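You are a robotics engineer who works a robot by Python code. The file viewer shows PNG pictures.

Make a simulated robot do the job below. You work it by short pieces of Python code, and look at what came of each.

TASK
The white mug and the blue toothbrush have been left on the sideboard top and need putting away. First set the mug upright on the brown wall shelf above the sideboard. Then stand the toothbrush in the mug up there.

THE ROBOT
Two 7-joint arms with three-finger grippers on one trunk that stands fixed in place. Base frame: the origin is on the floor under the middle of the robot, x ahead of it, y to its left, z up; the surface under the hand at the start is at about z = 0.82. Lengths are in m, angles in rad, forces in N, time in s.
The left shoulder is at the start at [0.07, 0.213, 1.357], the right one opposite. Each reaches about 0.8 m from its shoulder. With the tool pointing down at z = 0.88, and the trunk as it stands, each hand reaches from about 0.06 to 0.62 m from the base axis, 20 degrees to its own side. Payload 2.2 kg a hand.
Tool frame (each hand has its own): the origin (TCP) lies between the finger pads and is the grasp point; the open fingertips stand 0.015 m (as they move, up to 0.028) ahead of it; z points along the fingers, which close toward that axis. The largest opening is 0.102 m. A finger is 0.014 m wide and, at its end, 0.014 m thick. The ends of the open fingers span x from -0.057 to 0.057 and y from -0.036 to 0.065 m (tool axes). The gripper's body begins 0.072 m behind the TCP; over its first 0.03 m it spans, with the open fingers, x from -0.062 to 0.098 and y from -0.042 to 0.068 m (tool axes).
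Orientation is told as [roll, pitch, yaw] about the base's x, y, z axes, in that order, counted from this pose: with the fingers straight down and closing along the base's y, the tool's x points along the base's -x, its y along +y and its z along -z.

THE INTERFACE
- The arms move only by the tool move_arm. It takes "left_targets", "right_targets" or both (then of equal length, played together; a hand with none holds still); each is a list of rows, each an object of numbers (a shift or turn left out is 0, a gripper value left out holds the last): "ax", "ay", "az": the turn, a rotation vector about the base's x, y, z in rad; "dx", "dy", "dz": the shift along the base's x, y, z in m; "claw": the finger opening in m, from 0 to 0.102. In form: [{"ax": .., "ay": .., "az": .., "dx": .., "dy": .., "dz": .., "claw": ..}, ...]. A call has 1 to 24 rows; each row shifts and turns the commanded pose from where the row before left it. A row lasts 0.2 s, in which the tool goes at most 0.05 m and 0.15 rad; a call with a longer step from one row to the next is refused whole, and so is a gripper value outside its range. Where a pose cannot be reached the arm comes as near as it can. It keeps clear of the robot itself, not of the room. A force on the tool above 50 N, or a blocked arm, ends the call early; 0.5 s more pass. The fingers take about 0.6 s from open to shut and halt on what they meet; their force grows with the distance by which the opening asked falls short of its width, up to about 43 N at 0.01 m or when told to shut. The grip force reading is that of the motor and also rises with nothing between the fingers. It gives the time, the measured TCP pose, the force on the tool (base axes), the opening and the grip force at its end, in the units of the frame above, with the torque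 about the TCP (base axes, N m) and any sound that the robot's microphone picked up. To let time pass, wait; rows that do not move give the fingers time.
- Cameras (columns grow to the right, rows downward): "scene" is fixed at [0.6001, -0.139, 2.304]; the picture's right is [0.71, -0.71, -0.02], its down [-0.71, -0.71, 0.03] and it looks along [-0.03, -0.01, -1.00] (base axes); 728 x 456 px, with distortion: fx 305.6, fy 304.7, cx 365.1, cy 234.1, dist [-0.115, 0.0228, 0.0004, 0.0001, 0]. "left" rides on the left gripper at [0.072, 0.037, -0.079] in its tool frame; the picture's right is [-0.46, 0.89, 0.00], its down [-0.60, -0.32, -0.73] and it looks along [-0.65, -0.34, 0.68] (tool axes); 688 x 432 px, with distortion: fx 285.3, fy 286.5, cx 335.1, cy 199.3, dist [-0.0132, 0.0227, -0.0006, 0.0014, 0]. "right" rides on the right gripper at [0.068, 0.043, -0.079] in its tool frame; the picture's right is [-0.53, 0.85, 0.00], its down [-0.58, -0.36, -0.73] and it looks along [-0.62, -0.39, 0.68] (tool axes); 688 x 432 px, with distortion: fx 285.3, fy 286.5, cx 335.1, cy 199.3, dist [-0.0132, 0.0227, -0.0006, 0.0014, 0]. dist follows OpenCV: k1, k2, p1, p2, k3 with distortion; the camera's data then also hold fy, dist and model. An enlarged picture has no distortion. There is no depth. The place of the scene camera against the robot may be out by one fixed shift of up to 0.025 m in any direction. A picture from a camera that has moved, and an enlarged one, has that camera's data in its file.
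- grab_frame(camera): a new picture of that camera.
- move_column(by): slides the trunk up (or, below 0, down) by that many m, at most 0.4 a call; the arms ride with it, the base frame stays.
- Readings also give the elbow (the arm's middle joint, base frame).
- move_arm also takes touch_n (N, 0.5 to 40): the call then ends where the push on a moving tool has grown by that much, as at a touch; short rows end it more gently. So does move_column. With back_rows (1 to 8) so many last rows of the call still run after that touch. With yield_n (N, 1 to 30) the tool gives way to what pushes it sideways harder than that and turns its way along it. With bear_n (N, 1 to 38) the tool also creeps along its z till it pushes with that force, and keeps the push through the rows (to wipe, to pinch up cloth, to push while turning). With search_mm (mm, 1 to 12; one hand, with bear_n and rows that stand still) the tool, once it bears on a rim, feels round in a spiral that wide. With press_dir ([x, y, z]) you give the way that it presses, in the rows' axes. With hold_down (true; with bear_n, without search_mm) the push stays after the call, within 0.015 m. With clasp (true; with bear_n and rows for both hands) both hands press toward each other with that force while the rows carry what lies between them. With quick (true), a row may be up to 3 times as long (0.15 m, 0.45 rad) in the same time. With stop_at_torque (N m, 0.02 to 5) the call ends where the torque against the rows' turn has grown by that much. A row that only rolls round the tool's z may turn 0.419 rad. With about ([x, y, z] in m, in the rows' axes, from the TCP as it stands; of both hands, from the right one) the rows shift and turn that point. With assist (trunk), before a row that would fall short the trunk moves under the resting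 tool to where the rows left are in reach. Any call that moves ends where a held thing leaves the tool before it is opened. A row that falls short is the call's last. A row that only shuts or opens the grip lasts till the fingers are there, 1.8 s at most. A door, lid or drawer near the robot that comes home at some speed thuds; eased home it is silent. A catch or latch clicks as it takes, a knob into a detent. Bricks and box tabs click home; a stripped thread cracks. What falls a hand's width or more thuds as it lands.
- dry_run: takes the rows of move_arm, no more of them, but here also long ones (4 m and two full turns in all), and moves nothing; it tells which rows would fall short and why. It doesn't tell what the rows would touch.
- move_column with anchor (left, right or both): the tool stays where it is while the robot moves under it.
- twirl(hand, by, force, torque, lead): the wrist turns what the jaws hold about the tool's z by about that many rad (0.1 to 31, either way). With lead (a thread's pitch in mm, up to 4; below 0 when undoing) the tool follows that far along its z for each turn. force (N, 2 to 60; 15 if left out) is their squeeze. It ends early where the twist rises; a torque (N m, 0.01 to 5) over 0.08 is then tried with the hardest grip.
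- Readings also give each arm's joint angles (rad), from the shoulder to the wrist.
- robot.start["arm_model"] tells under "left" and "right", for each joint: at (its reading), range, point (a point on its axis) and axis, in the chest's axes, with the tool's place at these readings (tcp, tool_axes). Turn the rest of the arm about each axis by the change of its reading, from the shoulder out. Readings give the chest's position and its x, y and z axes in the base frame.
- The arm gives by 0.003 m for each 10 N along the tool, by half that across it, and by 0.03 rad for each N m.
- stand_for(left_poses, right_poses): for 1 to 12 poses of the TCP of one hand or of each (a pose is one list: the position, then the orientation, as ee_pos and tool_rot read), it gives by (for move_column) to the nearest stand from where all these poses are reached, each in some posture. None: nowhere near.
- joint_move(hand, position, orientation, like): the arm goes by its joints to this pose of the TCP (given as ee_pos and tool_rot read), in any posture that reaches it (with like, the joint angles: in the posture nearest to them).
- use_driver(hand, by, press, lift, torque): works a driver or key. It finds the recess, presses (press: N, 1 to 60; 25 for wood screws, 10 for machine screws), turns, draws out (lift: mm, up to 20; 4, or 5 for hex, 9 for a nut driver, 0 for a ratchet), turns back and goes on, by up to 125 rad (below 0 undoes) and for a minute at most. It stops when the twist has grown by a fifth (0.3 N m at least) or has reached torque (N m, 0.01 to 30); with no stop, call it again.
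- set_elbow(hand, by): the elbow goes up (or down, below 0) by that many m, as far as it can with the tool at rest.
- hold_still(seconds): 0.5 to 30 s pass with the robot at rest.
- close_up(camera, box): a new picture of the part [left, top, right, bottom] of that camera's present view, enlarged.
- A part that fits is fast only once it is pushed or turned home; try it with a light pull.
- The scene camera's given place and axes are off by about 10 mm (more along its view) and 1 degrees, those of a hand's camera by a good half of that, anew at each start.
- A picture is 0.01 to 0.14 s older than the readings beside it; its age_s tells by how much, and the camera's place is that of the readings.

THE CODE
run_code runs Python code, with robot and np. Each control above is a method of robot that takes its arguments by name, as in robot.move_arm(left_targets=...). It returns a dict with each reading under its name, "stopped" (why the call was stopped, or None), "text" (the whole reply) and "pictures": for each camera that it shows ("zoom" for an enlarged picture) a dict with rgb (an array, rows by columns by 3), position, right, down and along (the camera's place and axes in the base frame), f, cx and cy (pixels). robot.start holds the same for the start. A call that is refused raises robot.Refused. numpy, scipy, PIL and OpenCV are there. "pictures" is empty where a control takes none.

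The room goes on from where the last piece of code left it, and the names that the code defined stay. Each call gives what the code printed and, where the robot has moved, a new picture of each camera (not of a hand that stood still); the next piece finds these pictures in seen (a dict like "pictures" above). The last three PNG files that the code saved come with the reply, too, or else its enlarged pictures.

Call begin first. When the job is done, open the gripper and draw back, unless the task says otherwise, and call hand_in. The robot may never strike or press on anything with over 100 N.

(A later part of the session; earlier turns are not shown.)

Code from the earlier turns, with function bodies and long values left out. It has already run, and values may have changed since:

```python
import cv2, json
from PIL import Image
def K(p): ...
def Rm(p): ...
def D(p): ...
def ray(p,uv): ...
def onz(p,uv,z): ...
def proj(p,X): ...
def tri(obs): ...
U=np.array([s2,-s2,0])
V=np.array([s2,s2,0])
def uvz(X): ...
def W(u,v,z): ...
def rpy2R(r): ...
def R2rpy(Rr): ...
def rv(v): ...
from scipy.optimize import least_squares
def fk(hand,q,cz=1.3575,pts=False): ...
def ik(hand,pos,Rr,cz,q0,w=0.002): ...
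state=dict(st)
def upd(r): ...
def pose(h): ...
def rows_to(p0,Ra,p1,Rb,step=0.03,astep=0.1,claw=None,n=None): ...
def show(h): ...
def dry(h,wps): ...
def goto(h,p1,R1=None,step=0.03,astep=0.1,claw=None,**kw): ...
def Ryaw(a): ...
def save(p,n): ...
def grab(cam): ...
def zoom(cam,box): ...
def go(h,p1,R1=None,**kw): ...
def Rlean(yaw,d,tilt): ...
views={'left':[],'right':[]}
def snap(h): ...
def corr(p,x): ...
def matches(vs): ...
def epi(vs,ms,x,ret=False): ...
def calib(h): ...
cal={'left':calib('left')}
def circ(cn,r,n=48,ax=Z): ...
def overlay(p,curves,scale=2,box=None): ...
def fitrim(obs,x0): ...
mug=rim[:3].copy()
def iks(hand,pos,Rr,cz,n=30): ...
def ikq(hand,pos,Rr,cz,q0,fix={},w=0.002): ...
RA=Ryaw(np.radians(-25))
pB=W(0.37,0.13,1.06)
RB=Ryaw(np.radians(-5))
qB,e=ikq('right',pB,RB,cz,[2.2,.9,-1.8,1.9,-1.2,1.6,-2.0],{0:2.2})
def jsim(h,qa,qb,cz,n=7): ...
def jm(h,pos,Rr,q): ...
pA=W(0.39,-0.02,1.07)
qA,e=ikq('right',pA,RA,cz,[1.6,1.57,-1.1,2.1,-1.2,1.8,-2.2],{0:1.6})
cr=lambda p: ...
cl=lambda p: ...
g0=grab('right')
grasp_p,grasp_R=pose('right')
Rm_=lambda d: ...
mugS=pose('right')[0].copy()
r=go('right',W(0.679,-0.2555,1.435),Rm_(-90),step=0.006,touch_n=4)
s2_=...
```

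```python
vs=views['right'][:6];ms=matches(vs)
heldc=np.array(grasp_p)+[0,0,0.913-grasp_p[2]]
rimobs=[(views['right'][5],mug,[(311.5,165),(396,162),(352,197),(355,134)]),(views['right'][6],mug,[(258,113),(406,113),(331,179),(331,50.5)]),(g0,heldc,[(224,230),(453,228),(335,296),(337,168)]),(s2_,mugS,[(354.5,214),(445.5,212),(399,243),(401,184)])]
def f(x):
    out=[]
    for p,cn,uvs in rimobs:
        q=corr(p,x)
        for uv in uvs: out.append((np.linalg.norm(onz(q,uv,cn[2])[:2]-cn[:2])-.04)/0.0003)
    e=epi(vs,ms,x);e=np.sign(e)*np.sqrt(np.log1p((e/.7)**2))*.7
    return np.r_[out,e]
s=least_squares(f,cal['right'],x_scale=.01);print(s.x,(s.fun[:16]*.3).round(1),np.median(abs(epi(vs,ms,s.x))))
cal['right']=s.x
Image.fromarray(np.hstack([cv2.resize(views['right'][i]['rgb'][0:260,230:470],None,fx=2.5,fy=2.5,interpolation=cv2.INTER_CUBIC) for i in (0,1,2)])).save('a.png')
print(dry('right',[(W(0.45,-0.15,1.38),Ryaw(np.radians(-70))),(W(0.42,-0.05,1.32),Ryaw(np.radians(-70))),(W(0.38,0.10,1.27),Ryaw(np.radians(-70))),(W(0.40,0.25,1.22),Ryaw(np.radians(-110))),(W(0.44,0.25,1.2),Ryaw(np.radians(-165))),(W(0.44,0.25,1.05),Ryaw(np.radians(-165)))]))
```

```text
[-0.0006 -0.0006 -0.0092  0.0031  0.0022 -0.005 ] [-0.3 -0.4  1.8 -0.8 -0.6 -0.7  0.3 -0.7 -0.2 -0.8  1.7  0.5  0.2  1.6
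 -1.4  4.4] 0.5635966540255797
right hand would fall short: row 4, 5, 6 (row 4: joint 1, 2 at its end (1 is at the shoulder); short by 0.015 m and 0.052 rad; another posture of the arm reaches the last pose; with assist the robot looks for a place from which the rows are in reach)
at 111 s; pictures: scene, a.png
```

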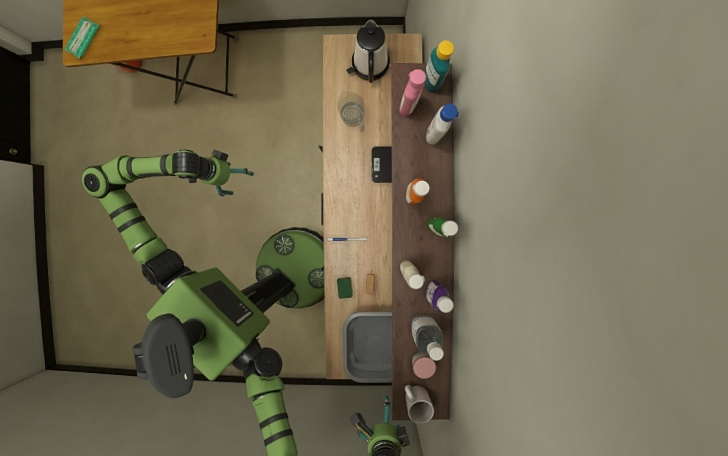

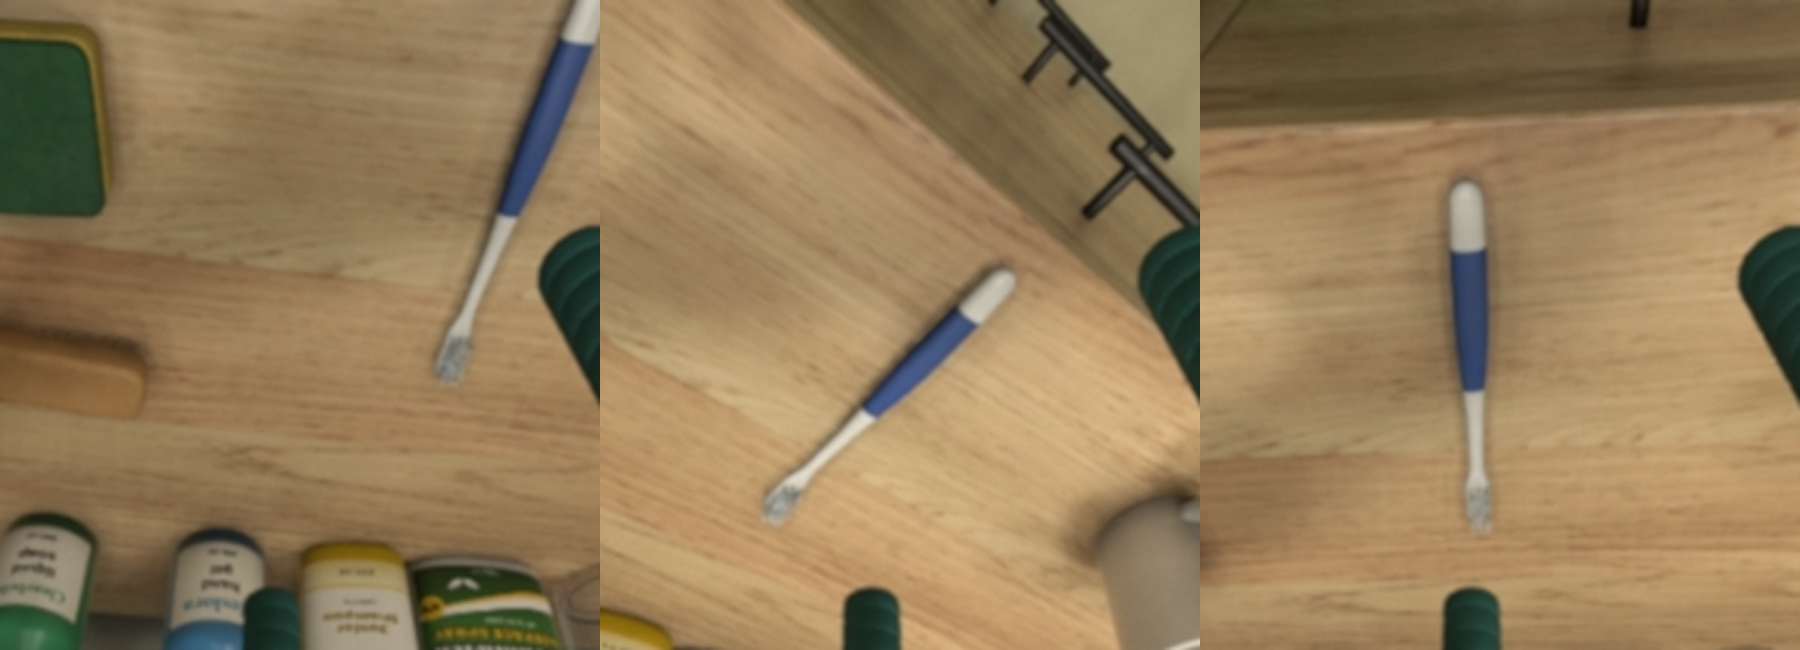

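```python
VR=[cr(p) for p in views['right']]
def px(i,x,y): return (VR[i],((x-600*i+.5)/2.5-.5+230,(y+.5)/2.5-.5))
for n,o in {'blue tail':[px(0,577,41),px(1,968,315),px(2,1468,251)],'blue neck':[px(0,507,215),px(1,871,413),px(2,1473,391)],'tail':[px(1,1011,271),px(2,1466,180)],'neck end':[px(0,465,318),px(1,806,470),px(2,1476,468)],'head':[px(0,448,378),px(1,771,520),px(2,1480,528)]}.items():
    X,e=tri(o);print(n,uvz(X),e)
Rpick=Ryaw(np.radians(-165))
Rins=rv(-V*np.radians(65))@Rpick;print('ins z',uvz(Rins[:,2]),'head',uvz(Rins@Rpick.T@U))
for pos in (W(.69,-.255,1.42),W(.70,-.255,1.53),W(.52,-.2,1.53)):
    print(uvz(pos),[(round(m,2),q.round(2)) for m,q in iks('right',pos,Rins,1.40,n=20)[:4]])
print([(round(m,2),q.round(2)) for m,q in iks('right',W(.44,.25,.85),Rpick,1.18,n=20)[:4]])
go('right',W(0.40,-0.12,1.46),Ryaw(np.radians(-32)),step=0.025)
```

```text
blue tail [0.35   0.2494 0.8251] [0.001, 0.0013, 0.0005]
blue neck [0.4189 0.249  0.8254] [0.0011, 0.0013, 0.0004]
tail [0.3238 0.2494 0.823 ] [0.0003, 0.0003]
neck end [0.4765 0.2494 0.8187] [0.0024, 0.0014, 0.0014]
head [0.5086 0.2491 0.8313] [0.0003, 0.0004, 0.0002]
ins z [ 0.9063  0.     -0.4226] head [ 0.4226 -0.      0.9063]
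[ 0.69  -0.255  1.42 ] [(np.float64(0.44), array([ 2.37,  2.1 , -1.56,  2.05,  0.88, -1.4 ,  2.57])), (np.float64(0.41), array([-0.74,  1.04,  1.57,  2.05, -2.27,  1.42, -0.59])), (np.float64(0.37), array([ 2.17,  2.11, -1.45,  2.05,  0.92, -1.32,  2.63])), (np.float64(0.24), array([ 2.12,  0.18,  1.43,  2.05,  2.23,  1.35, -2.76]))]
[ 0.7   -0.255  1.53 ] [(np.float64(0.52), array([ 2.29,  0.14,  1.26,  1.79,  1.95,  1.29, -2.48])), (np.float64(0.43), array([ 2.12,  1.81, -1.13,  1.79,  0.97, -1.57,  2.51])), (np.float64(0.35), array([-0.58,  1.36,  1.67,  1.79, -2.25,  1.66, -0.7 ])), (np.float64(0.32), array([-0.42,  1.36,  1.55,  1.79,  0.87, -1.68,  2.42]))]
[ 0.52 -0.2   1.53] [(np.float64(0.14), array([ 1.52,  2.22, -0.43,  2.37, -1.67,  1.62, -0.16])), (np.float64(0.13), array([ 1.37,  2.44, -0.45,  2.37, -1.59,  1.37, -0.15])), (np.float64(0.06), array([ 2.48, -0.34,  1.05,  2.37,  1.58,  1.34, -2.69])), (np.float64(0.01), array([ 1.34,  2.48, -0.45,  2.37,  1.57, -1.32,  3.  ]))]
[(np.float64(0.7), array([ 1.51,  0.57, -1.87,  1.62, -1.64,  1.24,  0.81])), (np.float64(0.24), array([ 0.91,  0.5 , -1.02,  1.62,  1.  , -1.77, -2.5 ])), (np.float64(0.04), array([ 0.71,  0.34, -0.68,  1.62,  0.72, -1.97, -2.68])), (np.float64(0.0), array([ 1.94,  0.27, -2.57,  1.62, -1.09,  0.72,  0.69]))]
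right uvz [ 0.4014 -0.1207  1.4598] rpy [-0.008  0.001 -0.561] F [-0.4, -0.1, -0.7] T [0.01, -0.02, -0.03] gap 0.0997 gf 0.1 q [0.749, 2.398, -0.133, 2.087, -0.649, 1.843, -2.32] elb [ 0.2558 -0.3371  1.579 ] cz 1.3969 stop None
at 113 s; pictures: scene, right
```

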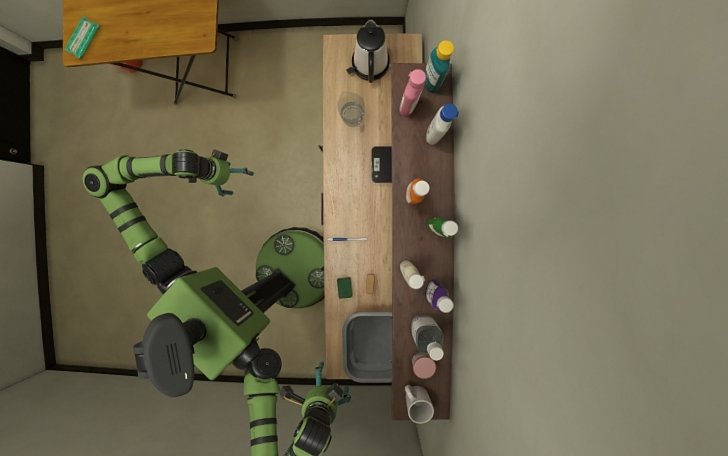

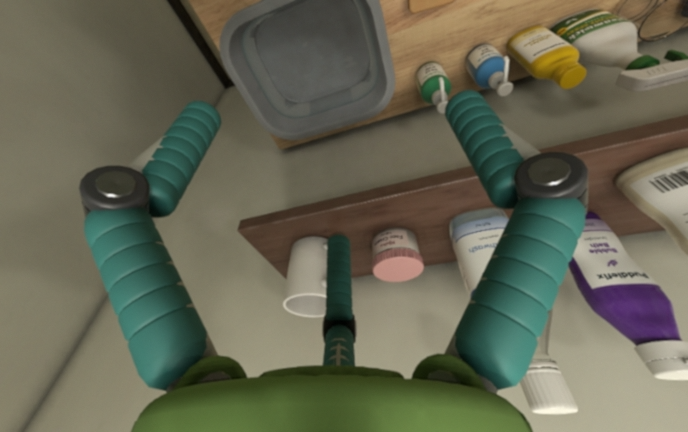

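```python
upd(robot.move_column(by=1.18-state['chest position'][2]));show('right')
dz_=np.array([0,0,state['chest position'][2]-1.158])
r=jm('right',pA+dz_,RA,qA)
if not r['stopped']: r=jm('right',pB+dz_,RB,qB)
if not r['stopped']:
    go('right',W(0.43,0.20,0.98),Ryaw(np.radians(70)),step=0.025,astep=0.1)
    save(grab('right'),'b.png')
```

```text
right uvz [ 0.4032 -0.1203  1.2451] rpy [-0.003  0.003 -0.561] F [-0.4, -0.2, -1.1] T [0.04, 0.04, -0.02] gap 0.0997 gf 0.0 q [0.747, 2.403, -0.138, 2.086, -0.646, 1.838, -2.327] elb [ 0.2568 -0.3384  1.3633] cz 1.1815 stop None
right uvz [ 0.3884 -0.0192  1.0936] rpy [ 0.002 -0.003 -0.44 ] F [-0.6, 0.5, 0.7] T [0.04, 0.0, 0.01] gap 0.0997 gf 0.0 q [1.36, 1.436, -0.75, 2.494, -1.079, 1.946, -1.56] elb [ 0.4556 -0.2651  1.1927] cz 1.1819 stop None
right uvz [0.3702 0.1305 1.0833] rpy [-0.001  0.003 -0.088] F [-0.6, -0.4, 0.0] T [0.02, -0.02, 0.02] gap 0.0997 gf 0.0 q [2.115, 0.89, -1.749, 2.22, -1.15, 1.571, -1.754] elb [ 0.4825 -0.1254  1.2868] cz 1.1798 stop None
NOT MOVED: right hand would fall short: row 1 (row 1: joint 7 at its end (1 is at the shoulder); short by 0.019 m and 0.175 rad; another posture of the arm reaches the last pose; with assist the robot looks for a place from which the rows are in reach)
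at 121 s; pictures: scene, right, left, b.png
```

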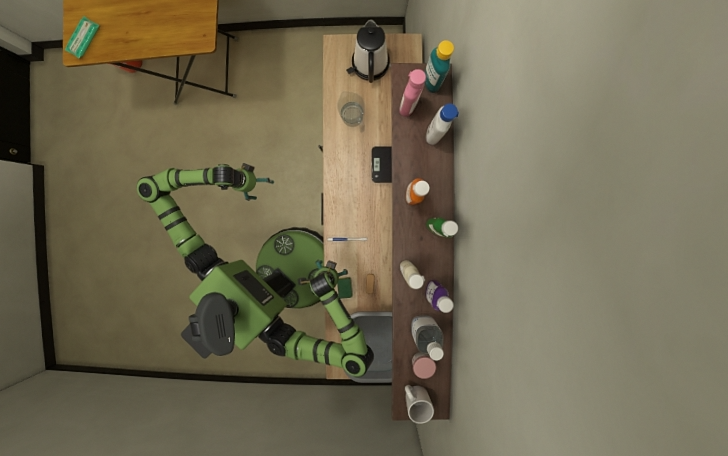

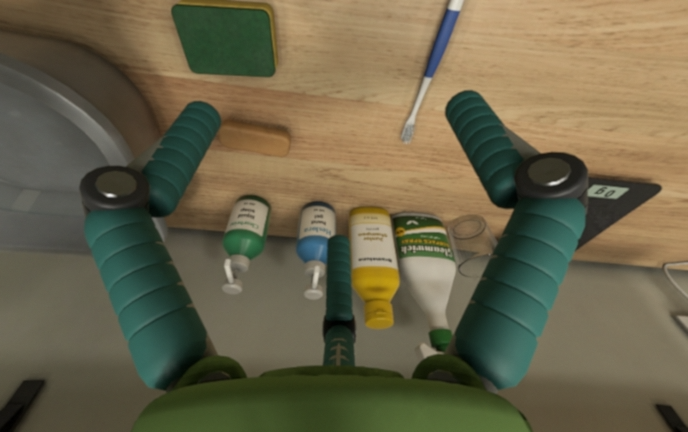

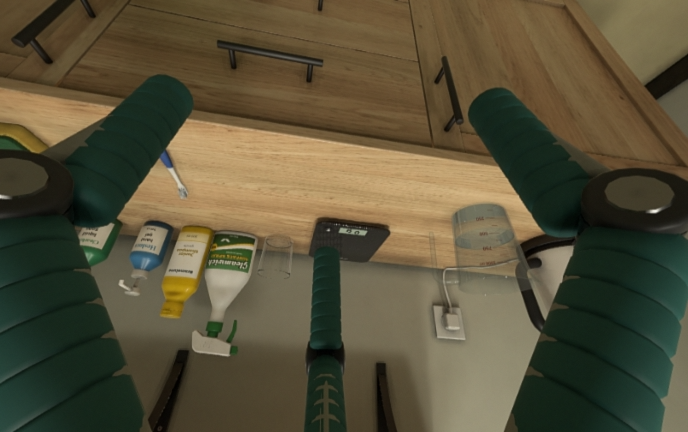

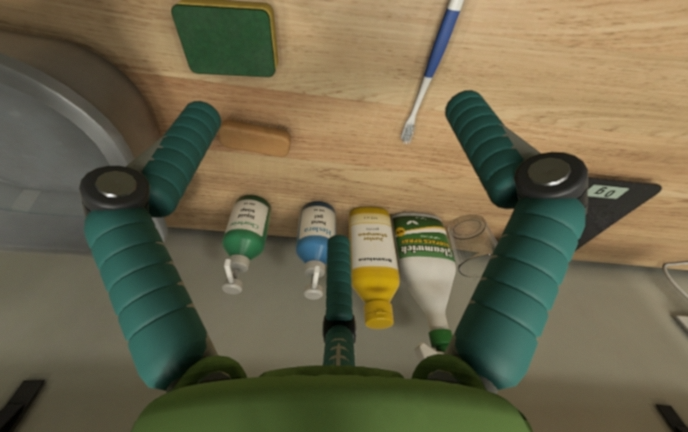

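```python
go('right',W(0.42,0.28,0.98),Ryaw(np.radians(-103)),step=0.025,astep=0.1)
go('right',W(0.42,0.28,0.89),Ryaw(np.radians(-103)),step=0.015,astep=0.1)
b1=cr(snap('right'));bz=cr(zoom('right',[150,30,530,260]));save(bz,'b.png')
```

```text
right uvz [0.4183 0.2783 0.9807] rpy [-0.002 -0.003 -1.798] F [-0.4, -0.2, -0.7] T [0.01, -0.04, 0.01] gap 0.0997 gf 0.1 q [1.915, 0.45, -2.009, 1.632, -1.265, 1.288, -0.276] elb [0.4663 0.0139 1.2652] cz 1.18 stop None
right uvz [0.4202 0.282  0.8895] rpy [ 0.001  0.002 -1.796] F [0.5, 0.0, 0.6] T [0.01, 0.02, -0.01] gap 0.0997 gf 0.1 q [1.758, 0.405, -2.1, 1.587, -1.389, 1.119, -0.251] elb [0.4679 0.0337 1.2185] cz 1.1796 stop None
at 128 s; pictures: scene, right, b.png
```

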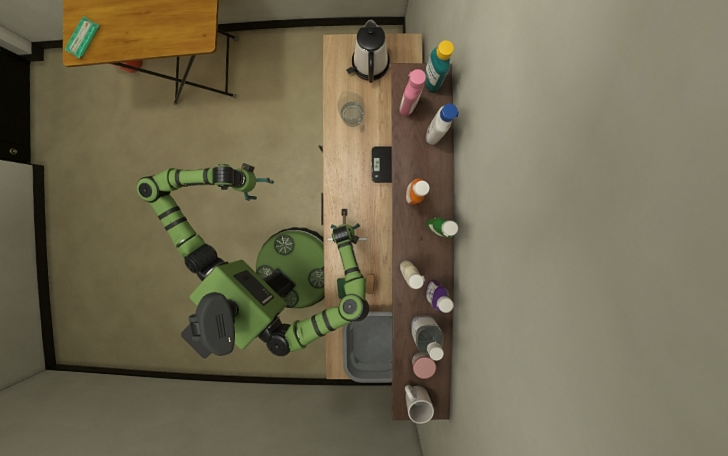

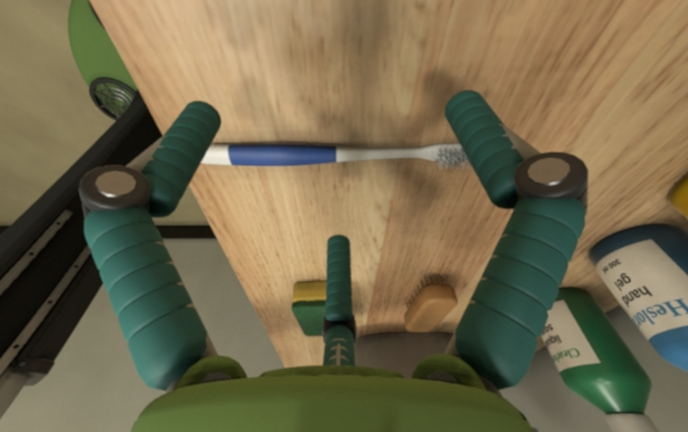

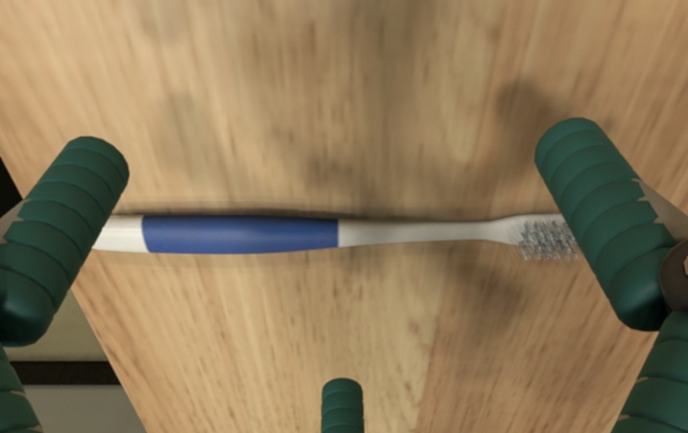

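```python
def onplane(p,uv,n,d0):
    o,d=ray(p,uv);return o+d*(d0-o@n)/(d@n)
for uv in [(145,234),(240,235),(339,233),(400,233),(450,231),(500,229)]: print(uvz(onplane(bz,uv,V,0.2493)),uvz(onz(bz,uv,.825)))
def totool(p,uv,x0):
    o,d=ray(p,uv);tp,tR=pose('right');o=tR.T@(o-tp);d=tR.T@d;return o+d*(x0-o[0])/d[0]
print('knuckle',totool(b1,(551,170),.009),'tip',totool(b1,(464,97),0.003),'pad top',totool(b1,(505,198),0.0),'base',totool(b1,(490,372),0.0))
go('right',W(0.43,0.252,0.90),Ryaw(np.radians(-165)),step=0.015,astep=0.1)
upd(robot.move_arm(right_targets=[{'claw':0.042},{},{}]));show('right')
b2=cr(snap('right'))
p,Rr=pose('right')
for a_ in (90,210,330): print(a_,uvz(Rr@np.array([np.cos(np.radians(a_)),np.sin(np.radians(a_)),0])))
line=[W(u,0.2493,0.825) for u in np.linspace(.323,.51,20)]
save({'rgb':overlay(b2,[line])},'a.png')
```

```text
[0.3474 0.2493 0.8203] [0.3497 0.253  0.825 ]
[0.3831 0.2493 0.8213] [0.384  0.2522 0.825 ]
[0.4199 0.2493 0.8206] [0.4199 0.2527 0.825 ]
[0.4426 0.2493 0.8209] [0.4419 0.2525 0.825 ]
[0.4613 0.2493 0.8199] [0.4599 0.2532 0.825 ]
[0.4801 0.2493 0.819 ] [0.4777 0.254  0.825 ]
knuckle [ 0.009   0.0651 -0.0331] tip [0.003  0.0589 0.018 ] pad top [ 0.      0.0549 -0.0299] base [ 0.      0.0367 -0.0701]
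right uvz [0.4323 0.2499 0.9034] rpy [ 0.    -0.002 -2.881] F [0.6, 0.2, -0.5] T [0.01, -0.01, 0.02] gap 0.0997 gf 0.0 q [1.852, 0.485, -2.185, 1.7, -1.358, 1.077, 0.822] elb [0.4752 0.0061 1.2431] cz 1.1809 stop None
pos err 0.004627271705909856 time: 130.3
left_ee_pos: [0.4007, 0.2887, 1.0564]
left_tool_rot: [-0.146, -0.154, -0.122]
left_wrist_force: [0.4, 0.2, -0.1]
left_torque: [-0.01, 0.0, -0.01]
left_finger_gap: 0.0997
left_gripper_force: 0.1
left_joint angles: [2.347, 1.306, -2.145, 2.128, -1.292, 1.415, -2.505]
left_elbow: [0.1562, 0
right uvz [0.4323 0.2501 0.9032] rpy [ 0.    -0.004 -2.881] F [-0.7, -0.6, 0.1] T [0.03, -0.01, 0.02] gap 0.04 gf 0.2 q [1.85, 0.485, -2.185, 1.698, -1.358, 1.077, 0.822] elb [0.4767 0.0083 1.2434] cz 1.1809 stop None
90 [ 0.8654 -0.501  -0.    ]
210 [-0.8666 -0.4989  0.0035]
330 [ 0.0012  1.     -0.0035]
at 132 s; pictures: scene, right, a.png
```

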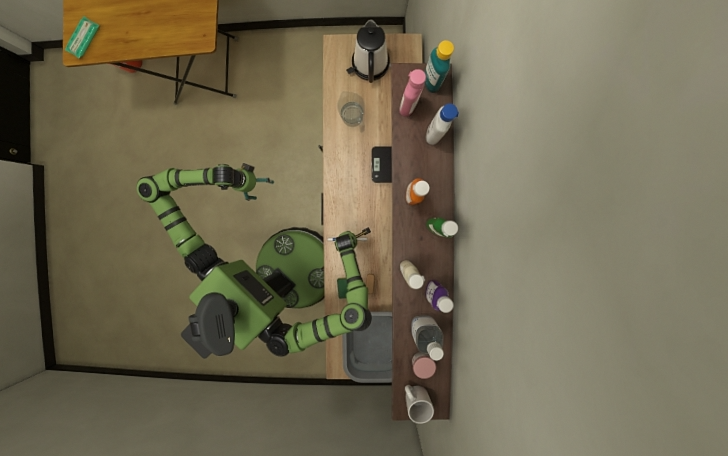

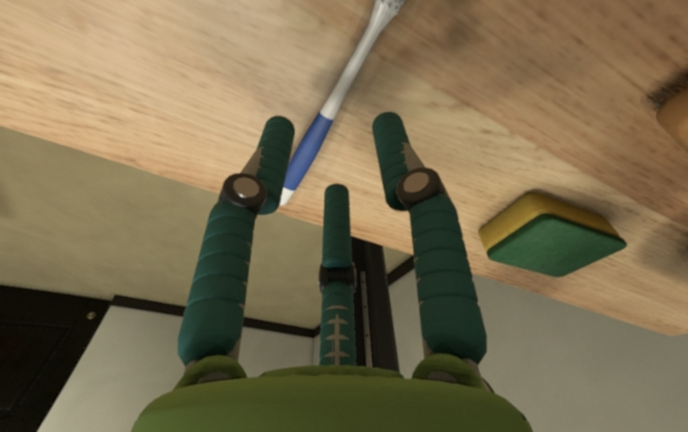

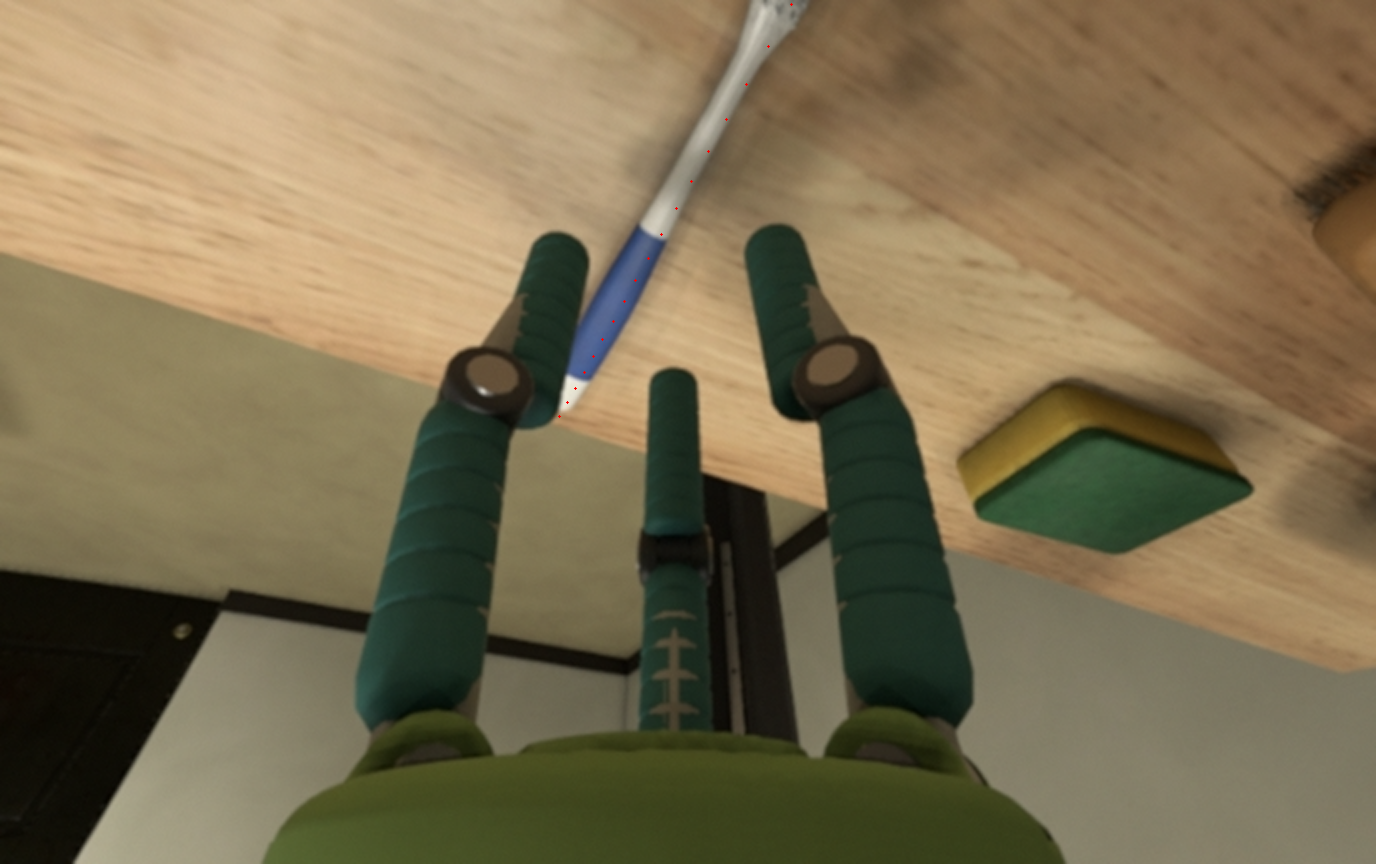

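```python
go('right',W(0.428,0.247,0.868),Rpick,step=0.008,claw=0.038)
b3=cr(snap('right'));o1=overlay(b3,[[W(u,0.2515,0.825) for u in np.linspace(.323,.51,20)]],3,[220,0,460,260])
r=go('right',W(0.428,0.247,0.842),Rpick,step=0.002,touch_n=2.5)
print(upd(robot.hold_still(seconds=0.6))['right_mean force']);show('right')
b4=cr(grab('right'));o2=overlay(b4,[[W(u,0.2515,0.825) for u in np.linspace(.323,.51,20)]],3,[220,0,460,260])
save({'rgb':np.hstack([o1,o2])},'a.png')
```

```text
right uvz [0.4284 0.2477 0.8667] rpy [ 0.    -0.004 -2.883] F [0.1, -0.5, -0.2] T [-0.05, 0.01, -0.03] gap 0.036 gf 0.0 q [1.78, 0.476, -2.197, 1.689, -1.424, 1.033, 0.853] elb [0.4755 0.0123 1.2188] cz 1.1782 stop None
STOP time: 137.1
left_ee_pos: [0.4007, 0.2888, 1.0563]
left_tool_rot: [-0.146, -0.154, -0.122]
left_wrist_force: [-1.0, 0.0, 0.8]
left_torque: [-0.03, -0.02, 0.02]
left_finger_gap: 0.0997
left_gripper_force: 0.0
left_joint angles: [2.354, 1.304, -2.14, 2.124, -1.281, 1.426, -2.505]
left_elbow: [0.1541, 0.4967, 1.2391]
right_ee_pos: [0.4774, -0.1281, 0.8478]
right_tool_rot: [0.0, -0.002, -2.883]
right_wrist_force: [0.4, 0.0, -0.1]
right_torque: [0.03, 0.04, -0.03]
right_finger_gap: 0.036
right_gripper_force: 0.0
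right_joint angles: [1.74, 0.466, -2.208, 1.67, -1.452, 1.005, 0.86]
right_elbow: [0.3483, -0.3291, 1.2086]
right joints allow a turn about the tool's z of: [2.269, -3.84]
trunk travel left (down, up): [-0.715, 0.225]
chest position: [0.0004, -0.0002, 1.1782]
chest axes: [[1.0, 0.0, 0.0], [0.0, 1.0, 0.0], [0.0, 0.0, 1.0]]
stopped in row 12 (right hand): the force on the tool changed by as much as was asked; the commanded pose now lies on the row's line, as far along as the tool got
right uvz [0.4282 0.247  0.8478] rpy [ 0.    -0.002 -2.883] F [0.4, 0.0, -0.1] T [0.03, 0.04, -0.03] gap 0.036 gf 0.0 q [1.74, 0.466, -2.208, 1.67, -1.452, 1.005, 0.86] elb [0.479  0.0136 1.2086] cz 1.1782 stop stopped in row 12 (right hand): the force on the tool changed by as much as was asked; the commanded pose now lies on the row's line, as far along as the tool got
pos err 0.005802026761672786 time: 137.1
left_ee_pos: [0.4007, 0.2888, 1.0563]
left_tool_rot: [-0.146, -0.154, -0.122]
left_wrist_force: [-1.0, 0.0, 0.8]
left_torque: [-0.03, -0.02, 0.02]
left_finger_gap: 0.0997
left_gripper_force: 0.0
left_joint angles: [2.354, 1.304, -2.14, 2.124, -1.281, 1.426, -2.505]
left_elbow: [0.1541, 0
[0.14, 0.07, 0.1]
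right uvz [0.4281 0.2469 0.8478] rpy [ 0.    -0.004 -2.881] F [-0.2, 1.0, 0.9] T [-0.02, -0.04, 0.0] gap 0.036 gf 0.0 q [1.74, 0.466, -2.208, 1.669, -1.452, 1.007, 0.86] elb [0.479  0.0136 1.2086] cz 1.1783 stop None
at 138 s; pictures: scene, right, a.png
```

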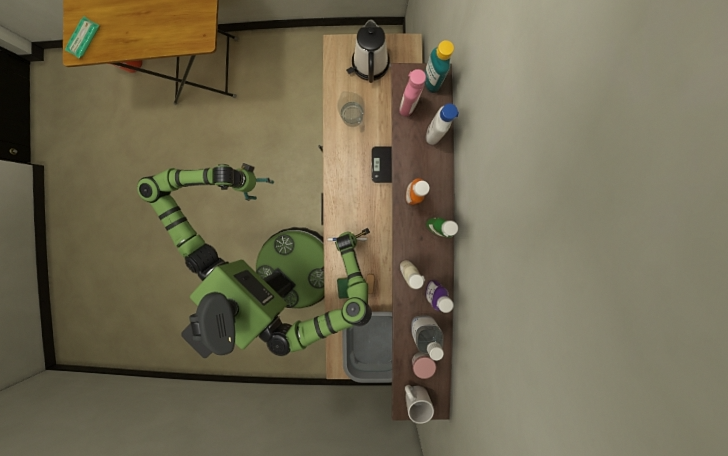

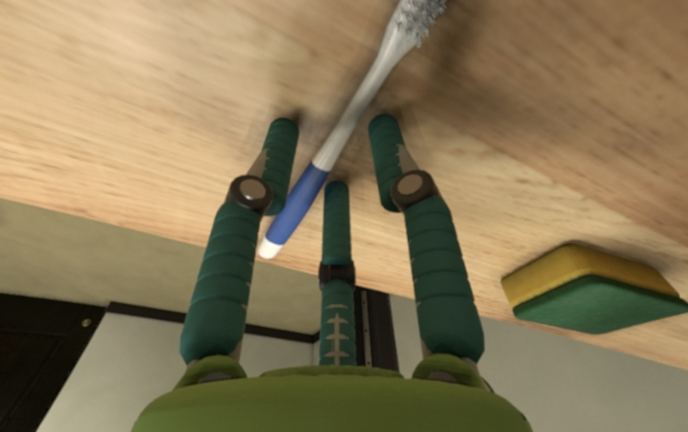

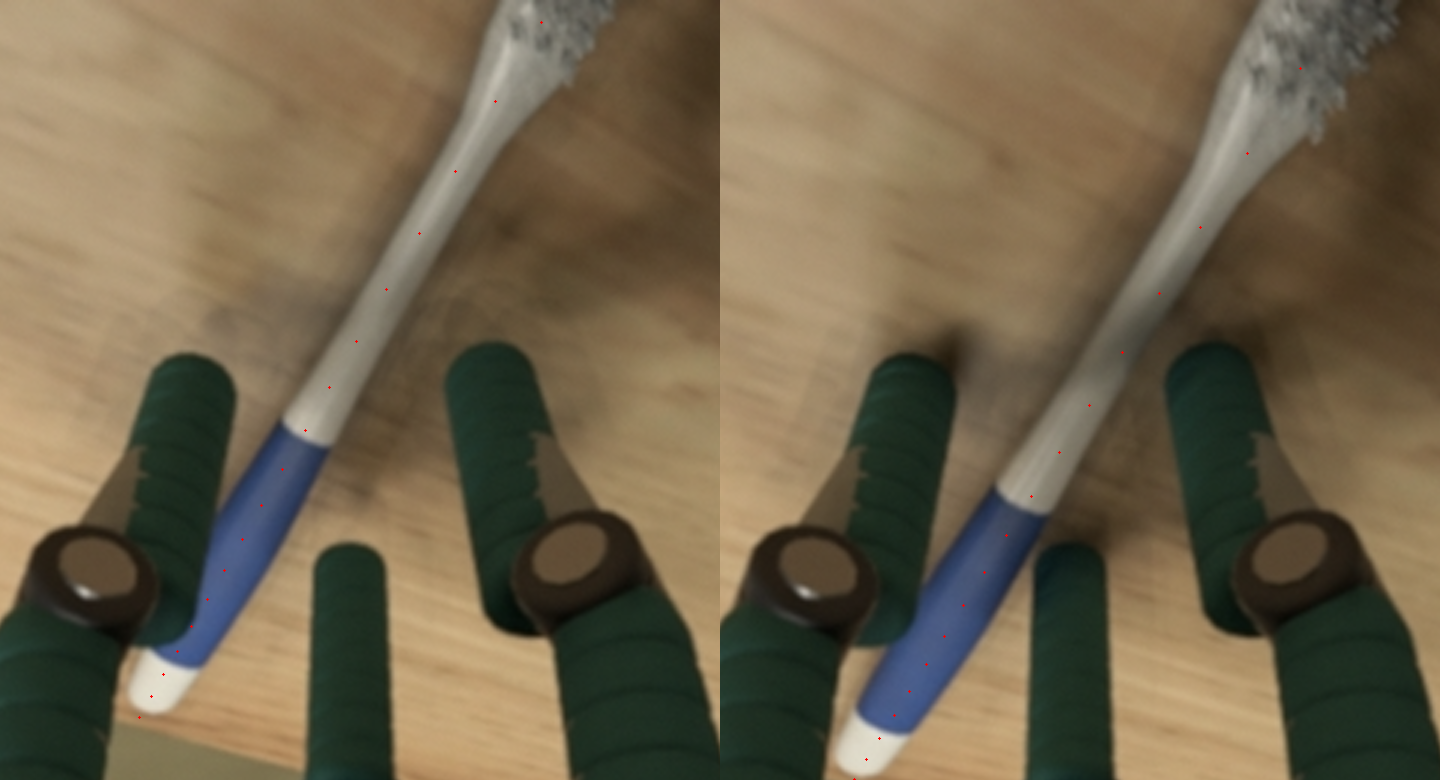

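```python
upd(robot.move_arm(right_targets=[{'claw':0.031},{'claw':0.026},{},{}]));show('right')
r=upd(robot.move_arm(right_targets=[{'dz':-0.0005} for _ in range(6)],touch_n=2));show('right')
r=upd(robot.move_arm(right_targets=[{'claw':0.022},{'claw':0.018,'dz':-0.0004},{'claw':0.014},{'claw':0.010},{'claw':0.006},{},{},{}]));show('right');print(r['right_mean force'])
save(zoom('right',[220,60,460,270]),'a.png')
```

```text
right uvz [0.4282 0.2471 0.8479] rpy [ 0.    -0.002 -2.881] F [-0.5, -0.3, -0.1] T [0.0, 0.0, 0.01] gap 0.0245 gf 0.0 q [1.74, 0.466, -2.208, 1.669, -1.452, 1.005, 0.86] elb [0.479  0.0136 1.2086] cz 1.1783 stop None
right uvz [0.4281 0.2471 0.8478] rpy [ 0.    -0.002 -2.883] F [0.6, -0.1, 0.3] T [0.02, -0.02, 0.0] gap 0.0245 gf 0.1 q [1.74, 0.466, -2.208, 1.67, -1.454, 1.005, 0.86] elb [0.479  0.0136 1.2086] cz 1.1783 stop stopped in row 4 (right hand): the force on the tool changed by as much as was asked; the commanded pose now lies on the row's line, as far along as the tool got
right uvz [0.4282 0.2471 0.8473] rpy [ 0.    -0.002 -2.881] F [0.1, -0.6, -0.1] T [-0.02, -0.01, 0.0] gap 0.0153 gf 43.0 q [1.738, 0.464, -2.206, 1.667, -1.454, 1.005, 0.86] elb [0.4776 0.016  1.207 ] cz 1.1783 stop None
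[0.16, -0.15, 0.58]
at 142 s; pictures: scene, right, a.png
```

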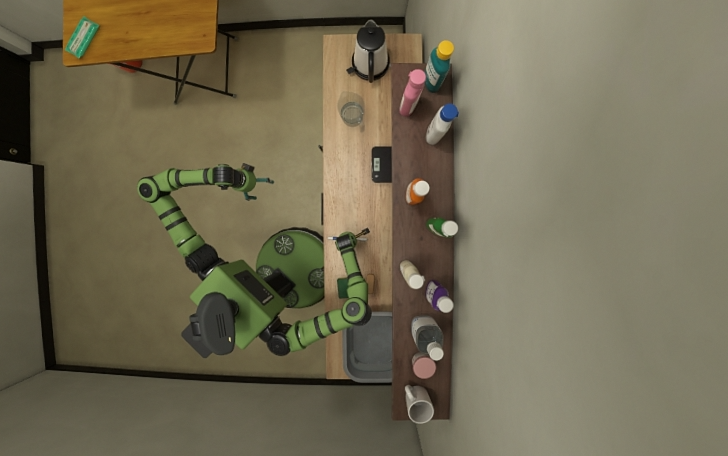

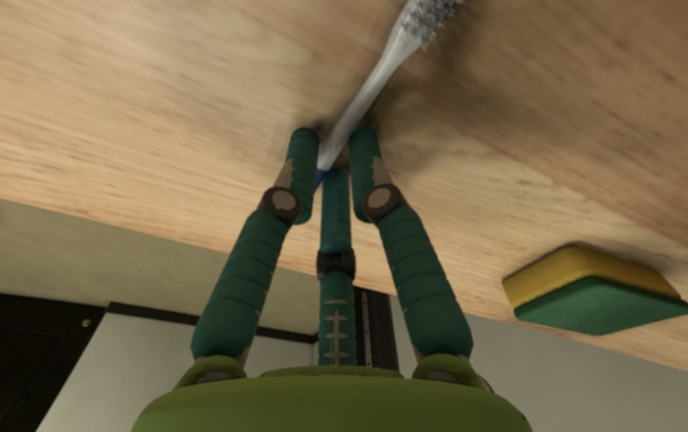

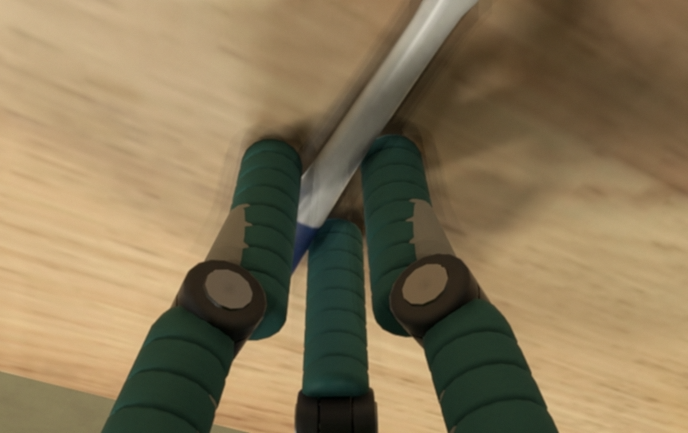

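```python
t0=grab('right');pk_p,pk_R=pose('right')
go('right',pk_p+[0,0,0.03],Rpick,step=0.005)
upd(robot.hold_still(seconds=1.5));show('right')
t1=grab('right')
save({'rgb':cv2.resize(np.hstack([t0['rgb'][:260,240:480],t1['rgb'][:260,240:480]]),None,fx=2.5,fy=2.5,interpolation=cv2.INTER_CUBIC)},'a.png')
save(zoom('left',[130,120,260,250]),'b.png')
```

```text
right uvz [0.4272 0.2473 0.8774] rpy [ 0.    -0.001 -2.881] F [0.4, 0.0, -0.8] T [-0.01, -0.01, -0.02] gap 0.0153 gf 42.8 q [1.798, 0.489, -2.178, 1.707, -1.417, 1.058, 0.857] elb [0.4808 0.007  1.2249] cz 1.1783 stop None
right uvz [0.4272 0.2471 0.8774] rpy [ 0.    -0.002 -2.881] F [-0.7, 1.3, -0.5] T [0.02, 0.01, 0.0] gap 0.0153 gf 43.1 q [1.798, 0.489, -2.178, 1.707, -1.415, 1.059, 0.855] elb [0.4808 0.007  1.2249] cz 1.1783 stop None
at 145 s; pictures: scene, right, a.png, b.png
```

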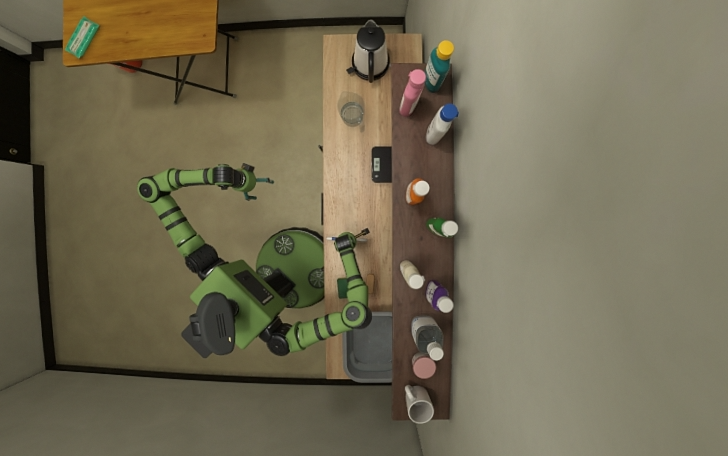

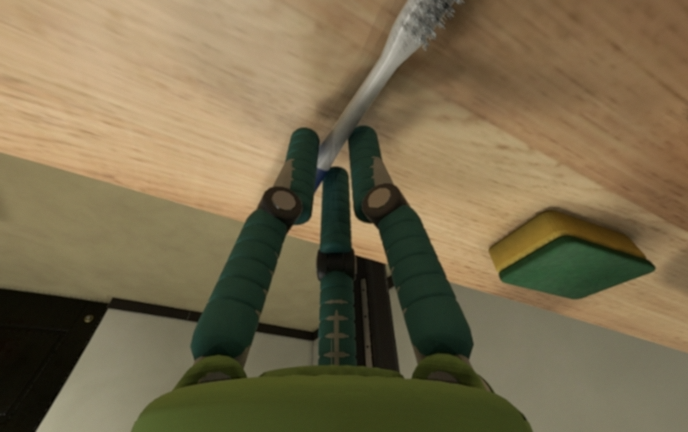

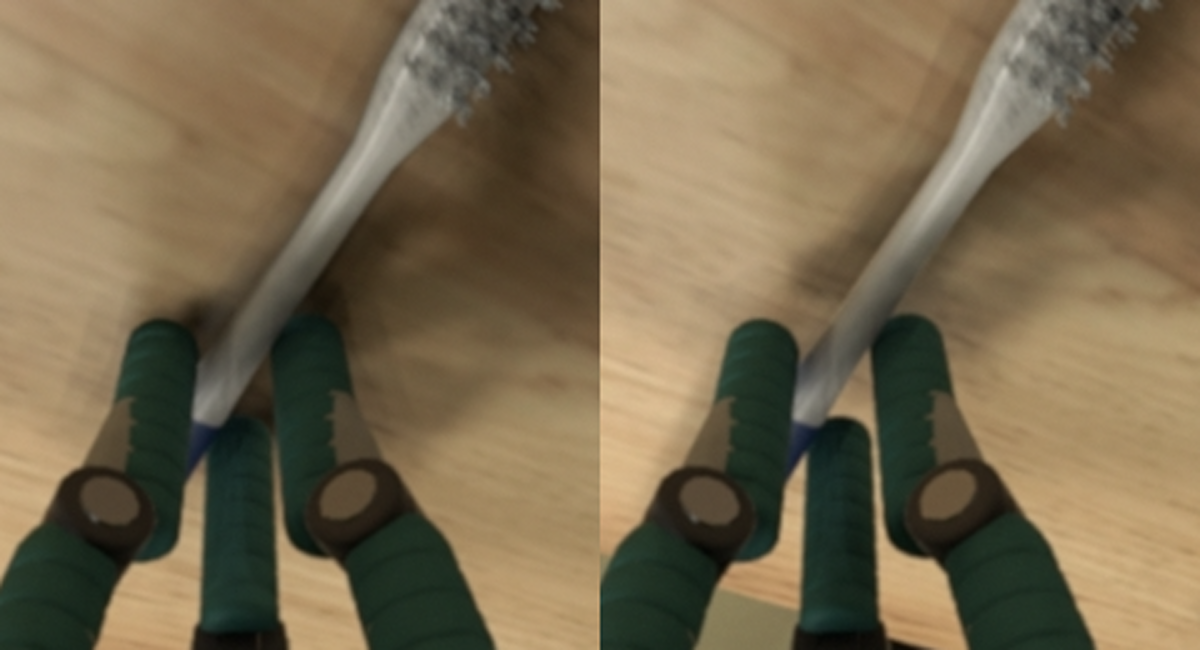

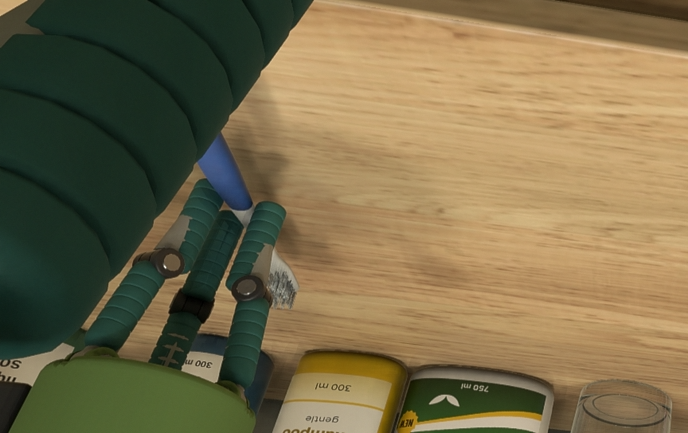

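```python
go('right',W(0.42,0.25,0.97),Rpick,step=0.015)
p,Rr=pose('right')
tail_t=pk_R.T@(W(0.3225,0.2545,0.825)-pk_p);head_t=pk_R.T@(W(0.51,0.248,0.825)-pk_p)
def brush(): 
    p,Rr=pose('right');return [p+Rr@(tail_t+(head_t-tail_t)*s_) for s_ in np.linspace(0,1,12)]
l1=cl(zoom('left',[90,160,250,290]));save({'rgb':overlay(l1,[brush()],1)},'a.png')
sc=zoom('scene',[310,215,385,262]);save({'rgb':overlay(sc,[brush()],1)},'b.png')
dzc=1.398-state['chest position'][2]
def Rp(pitch,yaw=0): return rv([0,0,np.radians(yaw)])@rv(-V*np.radians(pitch))@Rpick
path=[(W(0.40,0.20,1.30),Rp(0)),(W(0.42,0.08,1.34),Rp(10)),(W(0.47,-0.10,1.42),Rp(25,-15)),(W(0.53,-0.24,1.52),Rp(45,-20)),(W(0.60,-0.255,1.55),Rp(65,-15)),(W(0.68,-0.26,1.53),Rp(65,-15)),(W(0.68,-0.26,1.42),Rp(65,-15))]
print(dry('right',[(p_-[0,0,dzc],R_) for p_,R_ in path]))
```

```text
right uvz [0.4198 0.2508 0.9695] rpy [ 0.002  0.    -2.877] F [0.5, -0.9, -0.1] T [0.01, -0.01, -0.02] gap 0.0153 gf 42.5 q [1.958, 0.522, -2.073, 1.754, -1.279, 1.23, 0.829] elb [ 0.4728 -0.01    1.2679] cz 1.1783 stop None
right hand would fall short: row 3, 4, 5, 6, 7 (row 3: joint 1, 6 at its end (1 is at the shoulder); short by 0.072 m and 0.122 rad; another posture of the arm reaches the last pose; with assist the robot looks for a place from which the rows are in reach)
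at 147 s; pictures: scene, right, a.png, b.png
```

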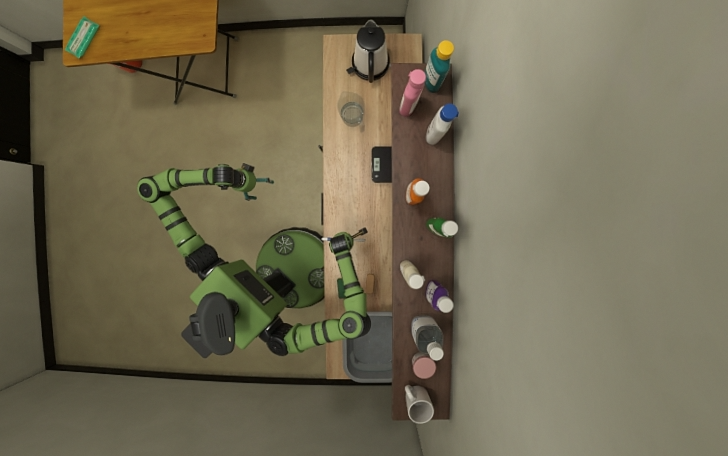

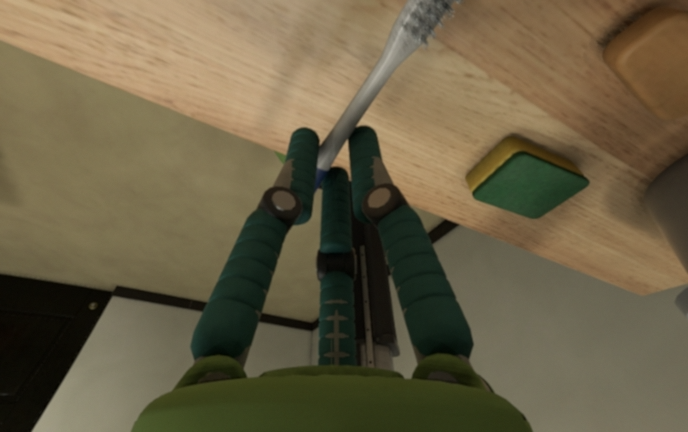

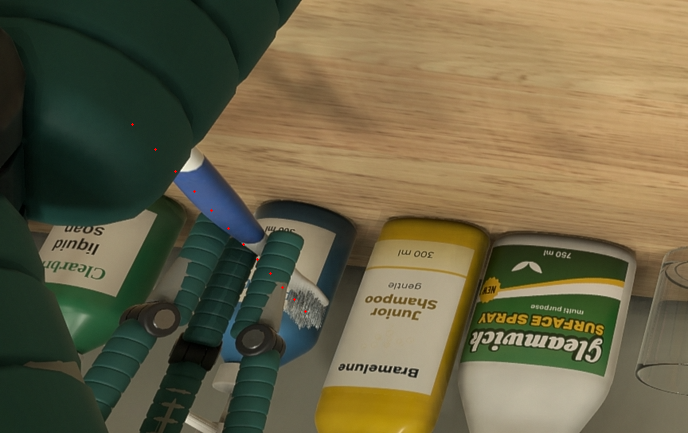

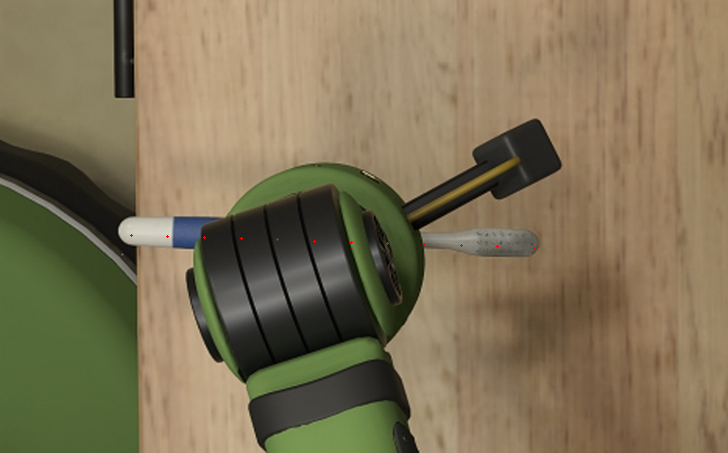

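```python
base=[(W(0.38,0.20,1.26),Rp(0)),(W(0.38,0.10,1.29),Rp(0)),(W(0.43,-0.10,1.35),Rp(0)),(W(0.47,-0.24,1.42),Rp(0)),(W(0.49,-0.27,1.50),Rp(20,-10))]
for yw in (0,-15,-30):
    path=base+[(W(0.55,-0.28,1.54),Rp(45,yw)),(W(0.60,-0.27,1.55),Rp(65,yw)),(W(0.68,-0.26,1.53),Rp(65,yw)),(W(0.68,-0.26,1.42),Rp(65,yw))]
    print(yw,dry('right',[(p_-[0,0,dzc],R_) for p_,R_ in path]))
```

```text
0 every row is in reach
-15 every row is in reach
-30 every row is in reach
at 147 s; pictures: scene
```

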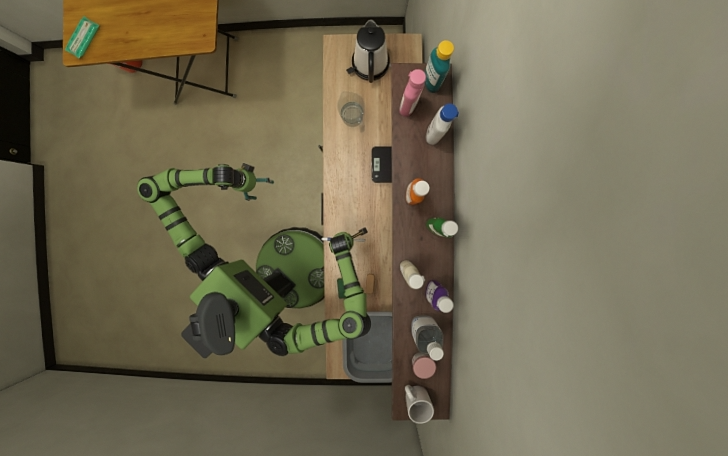

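```python
go('right',W(0.38,0.20,1.04),Rp(0),step=0.02)
go('right',W(0.38,0.10,1.07),Rp(0),step=0.02)
upd(robot.move_column(by=1.398-state['chest position'][2]));show('right')
print(dry('right',base[2:]+[(W(0.55,-0.28,1.54),Rp(45,-10)),(W(0.60,-0.27,1.55),Rp(65,-10))]))
for p_,R_ in base[2:4]:
    r=go('right',p_,R_,step=0.018,astep=0.06)
    if r is None or r['stopped']: break
```

```text
right uvz [0.382  0.2014 1.0406] rpy [ 0.     0.004 -2.874] F [-0.1, -0.4, 0.6] T [-0.01, 0.03, -0.03] gap 0.0153 gf 43.0 q [2.161, 0.644, -2.016, 2.011, -1.175, 1.328, 0.946] elb [ 0.468  -0.0617  1.3091] cz 1.1786 stop None
right uvz [0.3777 0.0979 1.0721] rpy [ 0.002  0.005 -2.883] F [-0.4, -0.1, -1.2] T [-0.02, -0.04, -0.02] gap 0.0153 gf 42.8 q [2.361, 0.976, -2.028, 2.311, -1.117, 1.461, 0.953] elb [ 0.4666 -0.166   1.3014] cz 1.1759 stop None
right uvz [0.3787 0.0979 1.2923] rpy [ 0.004  0.003 -2.883] F [0.4, -0.2, -1.3] T [0.02, -0.02, 0.0] gap 0.0153 gf 42.8 q [2.367, 0.972, -2.037, 2.309, -1.115, 1.457, 0.948] elb [ 0.4658 -0.166   1.5246] cz 1.3974 stop None
every row is in reach
right uvz [ 0.4156 -0.0511  1.3398] rpy [ 0.004  0.003 -2.883] F [-0.1, -0.5, 0.5] T [0.02, 0.0, 0.0] gap 0.0153 gf 43.0 q [2.587, 1.557, -1.897, 2.381, -1.03, 2.014, 0.688] elb [ 0.4282 -0.2964  1.4222] cz 1.3973 stop None
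pos err 0.05202041268210961 time: 156.3
left_ee_pos: [0.4005, 0.289, 1.2792]
left_tool_rot: [-0.146, -0.154, -0.122]
left_wrist_force: [0.0, 0.5, -1.5]
left_torque: [0.01, -0.01, -0.02]
left_finger_gap: 0.0997
left_gripper_force: 0.0
left_joint angles: [2.358, 1.3, -2.136, 2.121, -1.276, 1.431, -2.506]
left_elbow: [0.1538, 0.4
NOT MOVED: right hand would fall short: row 1 (row 1: joint 6 at its end (1 is at the shoulder); short by 0.213 m and 0.0 rad; another posture of the arm reaches the last pose; with assist the robot looks for a place from which the rows are in reach)
at 156 s; pictures: scene, right, left
```

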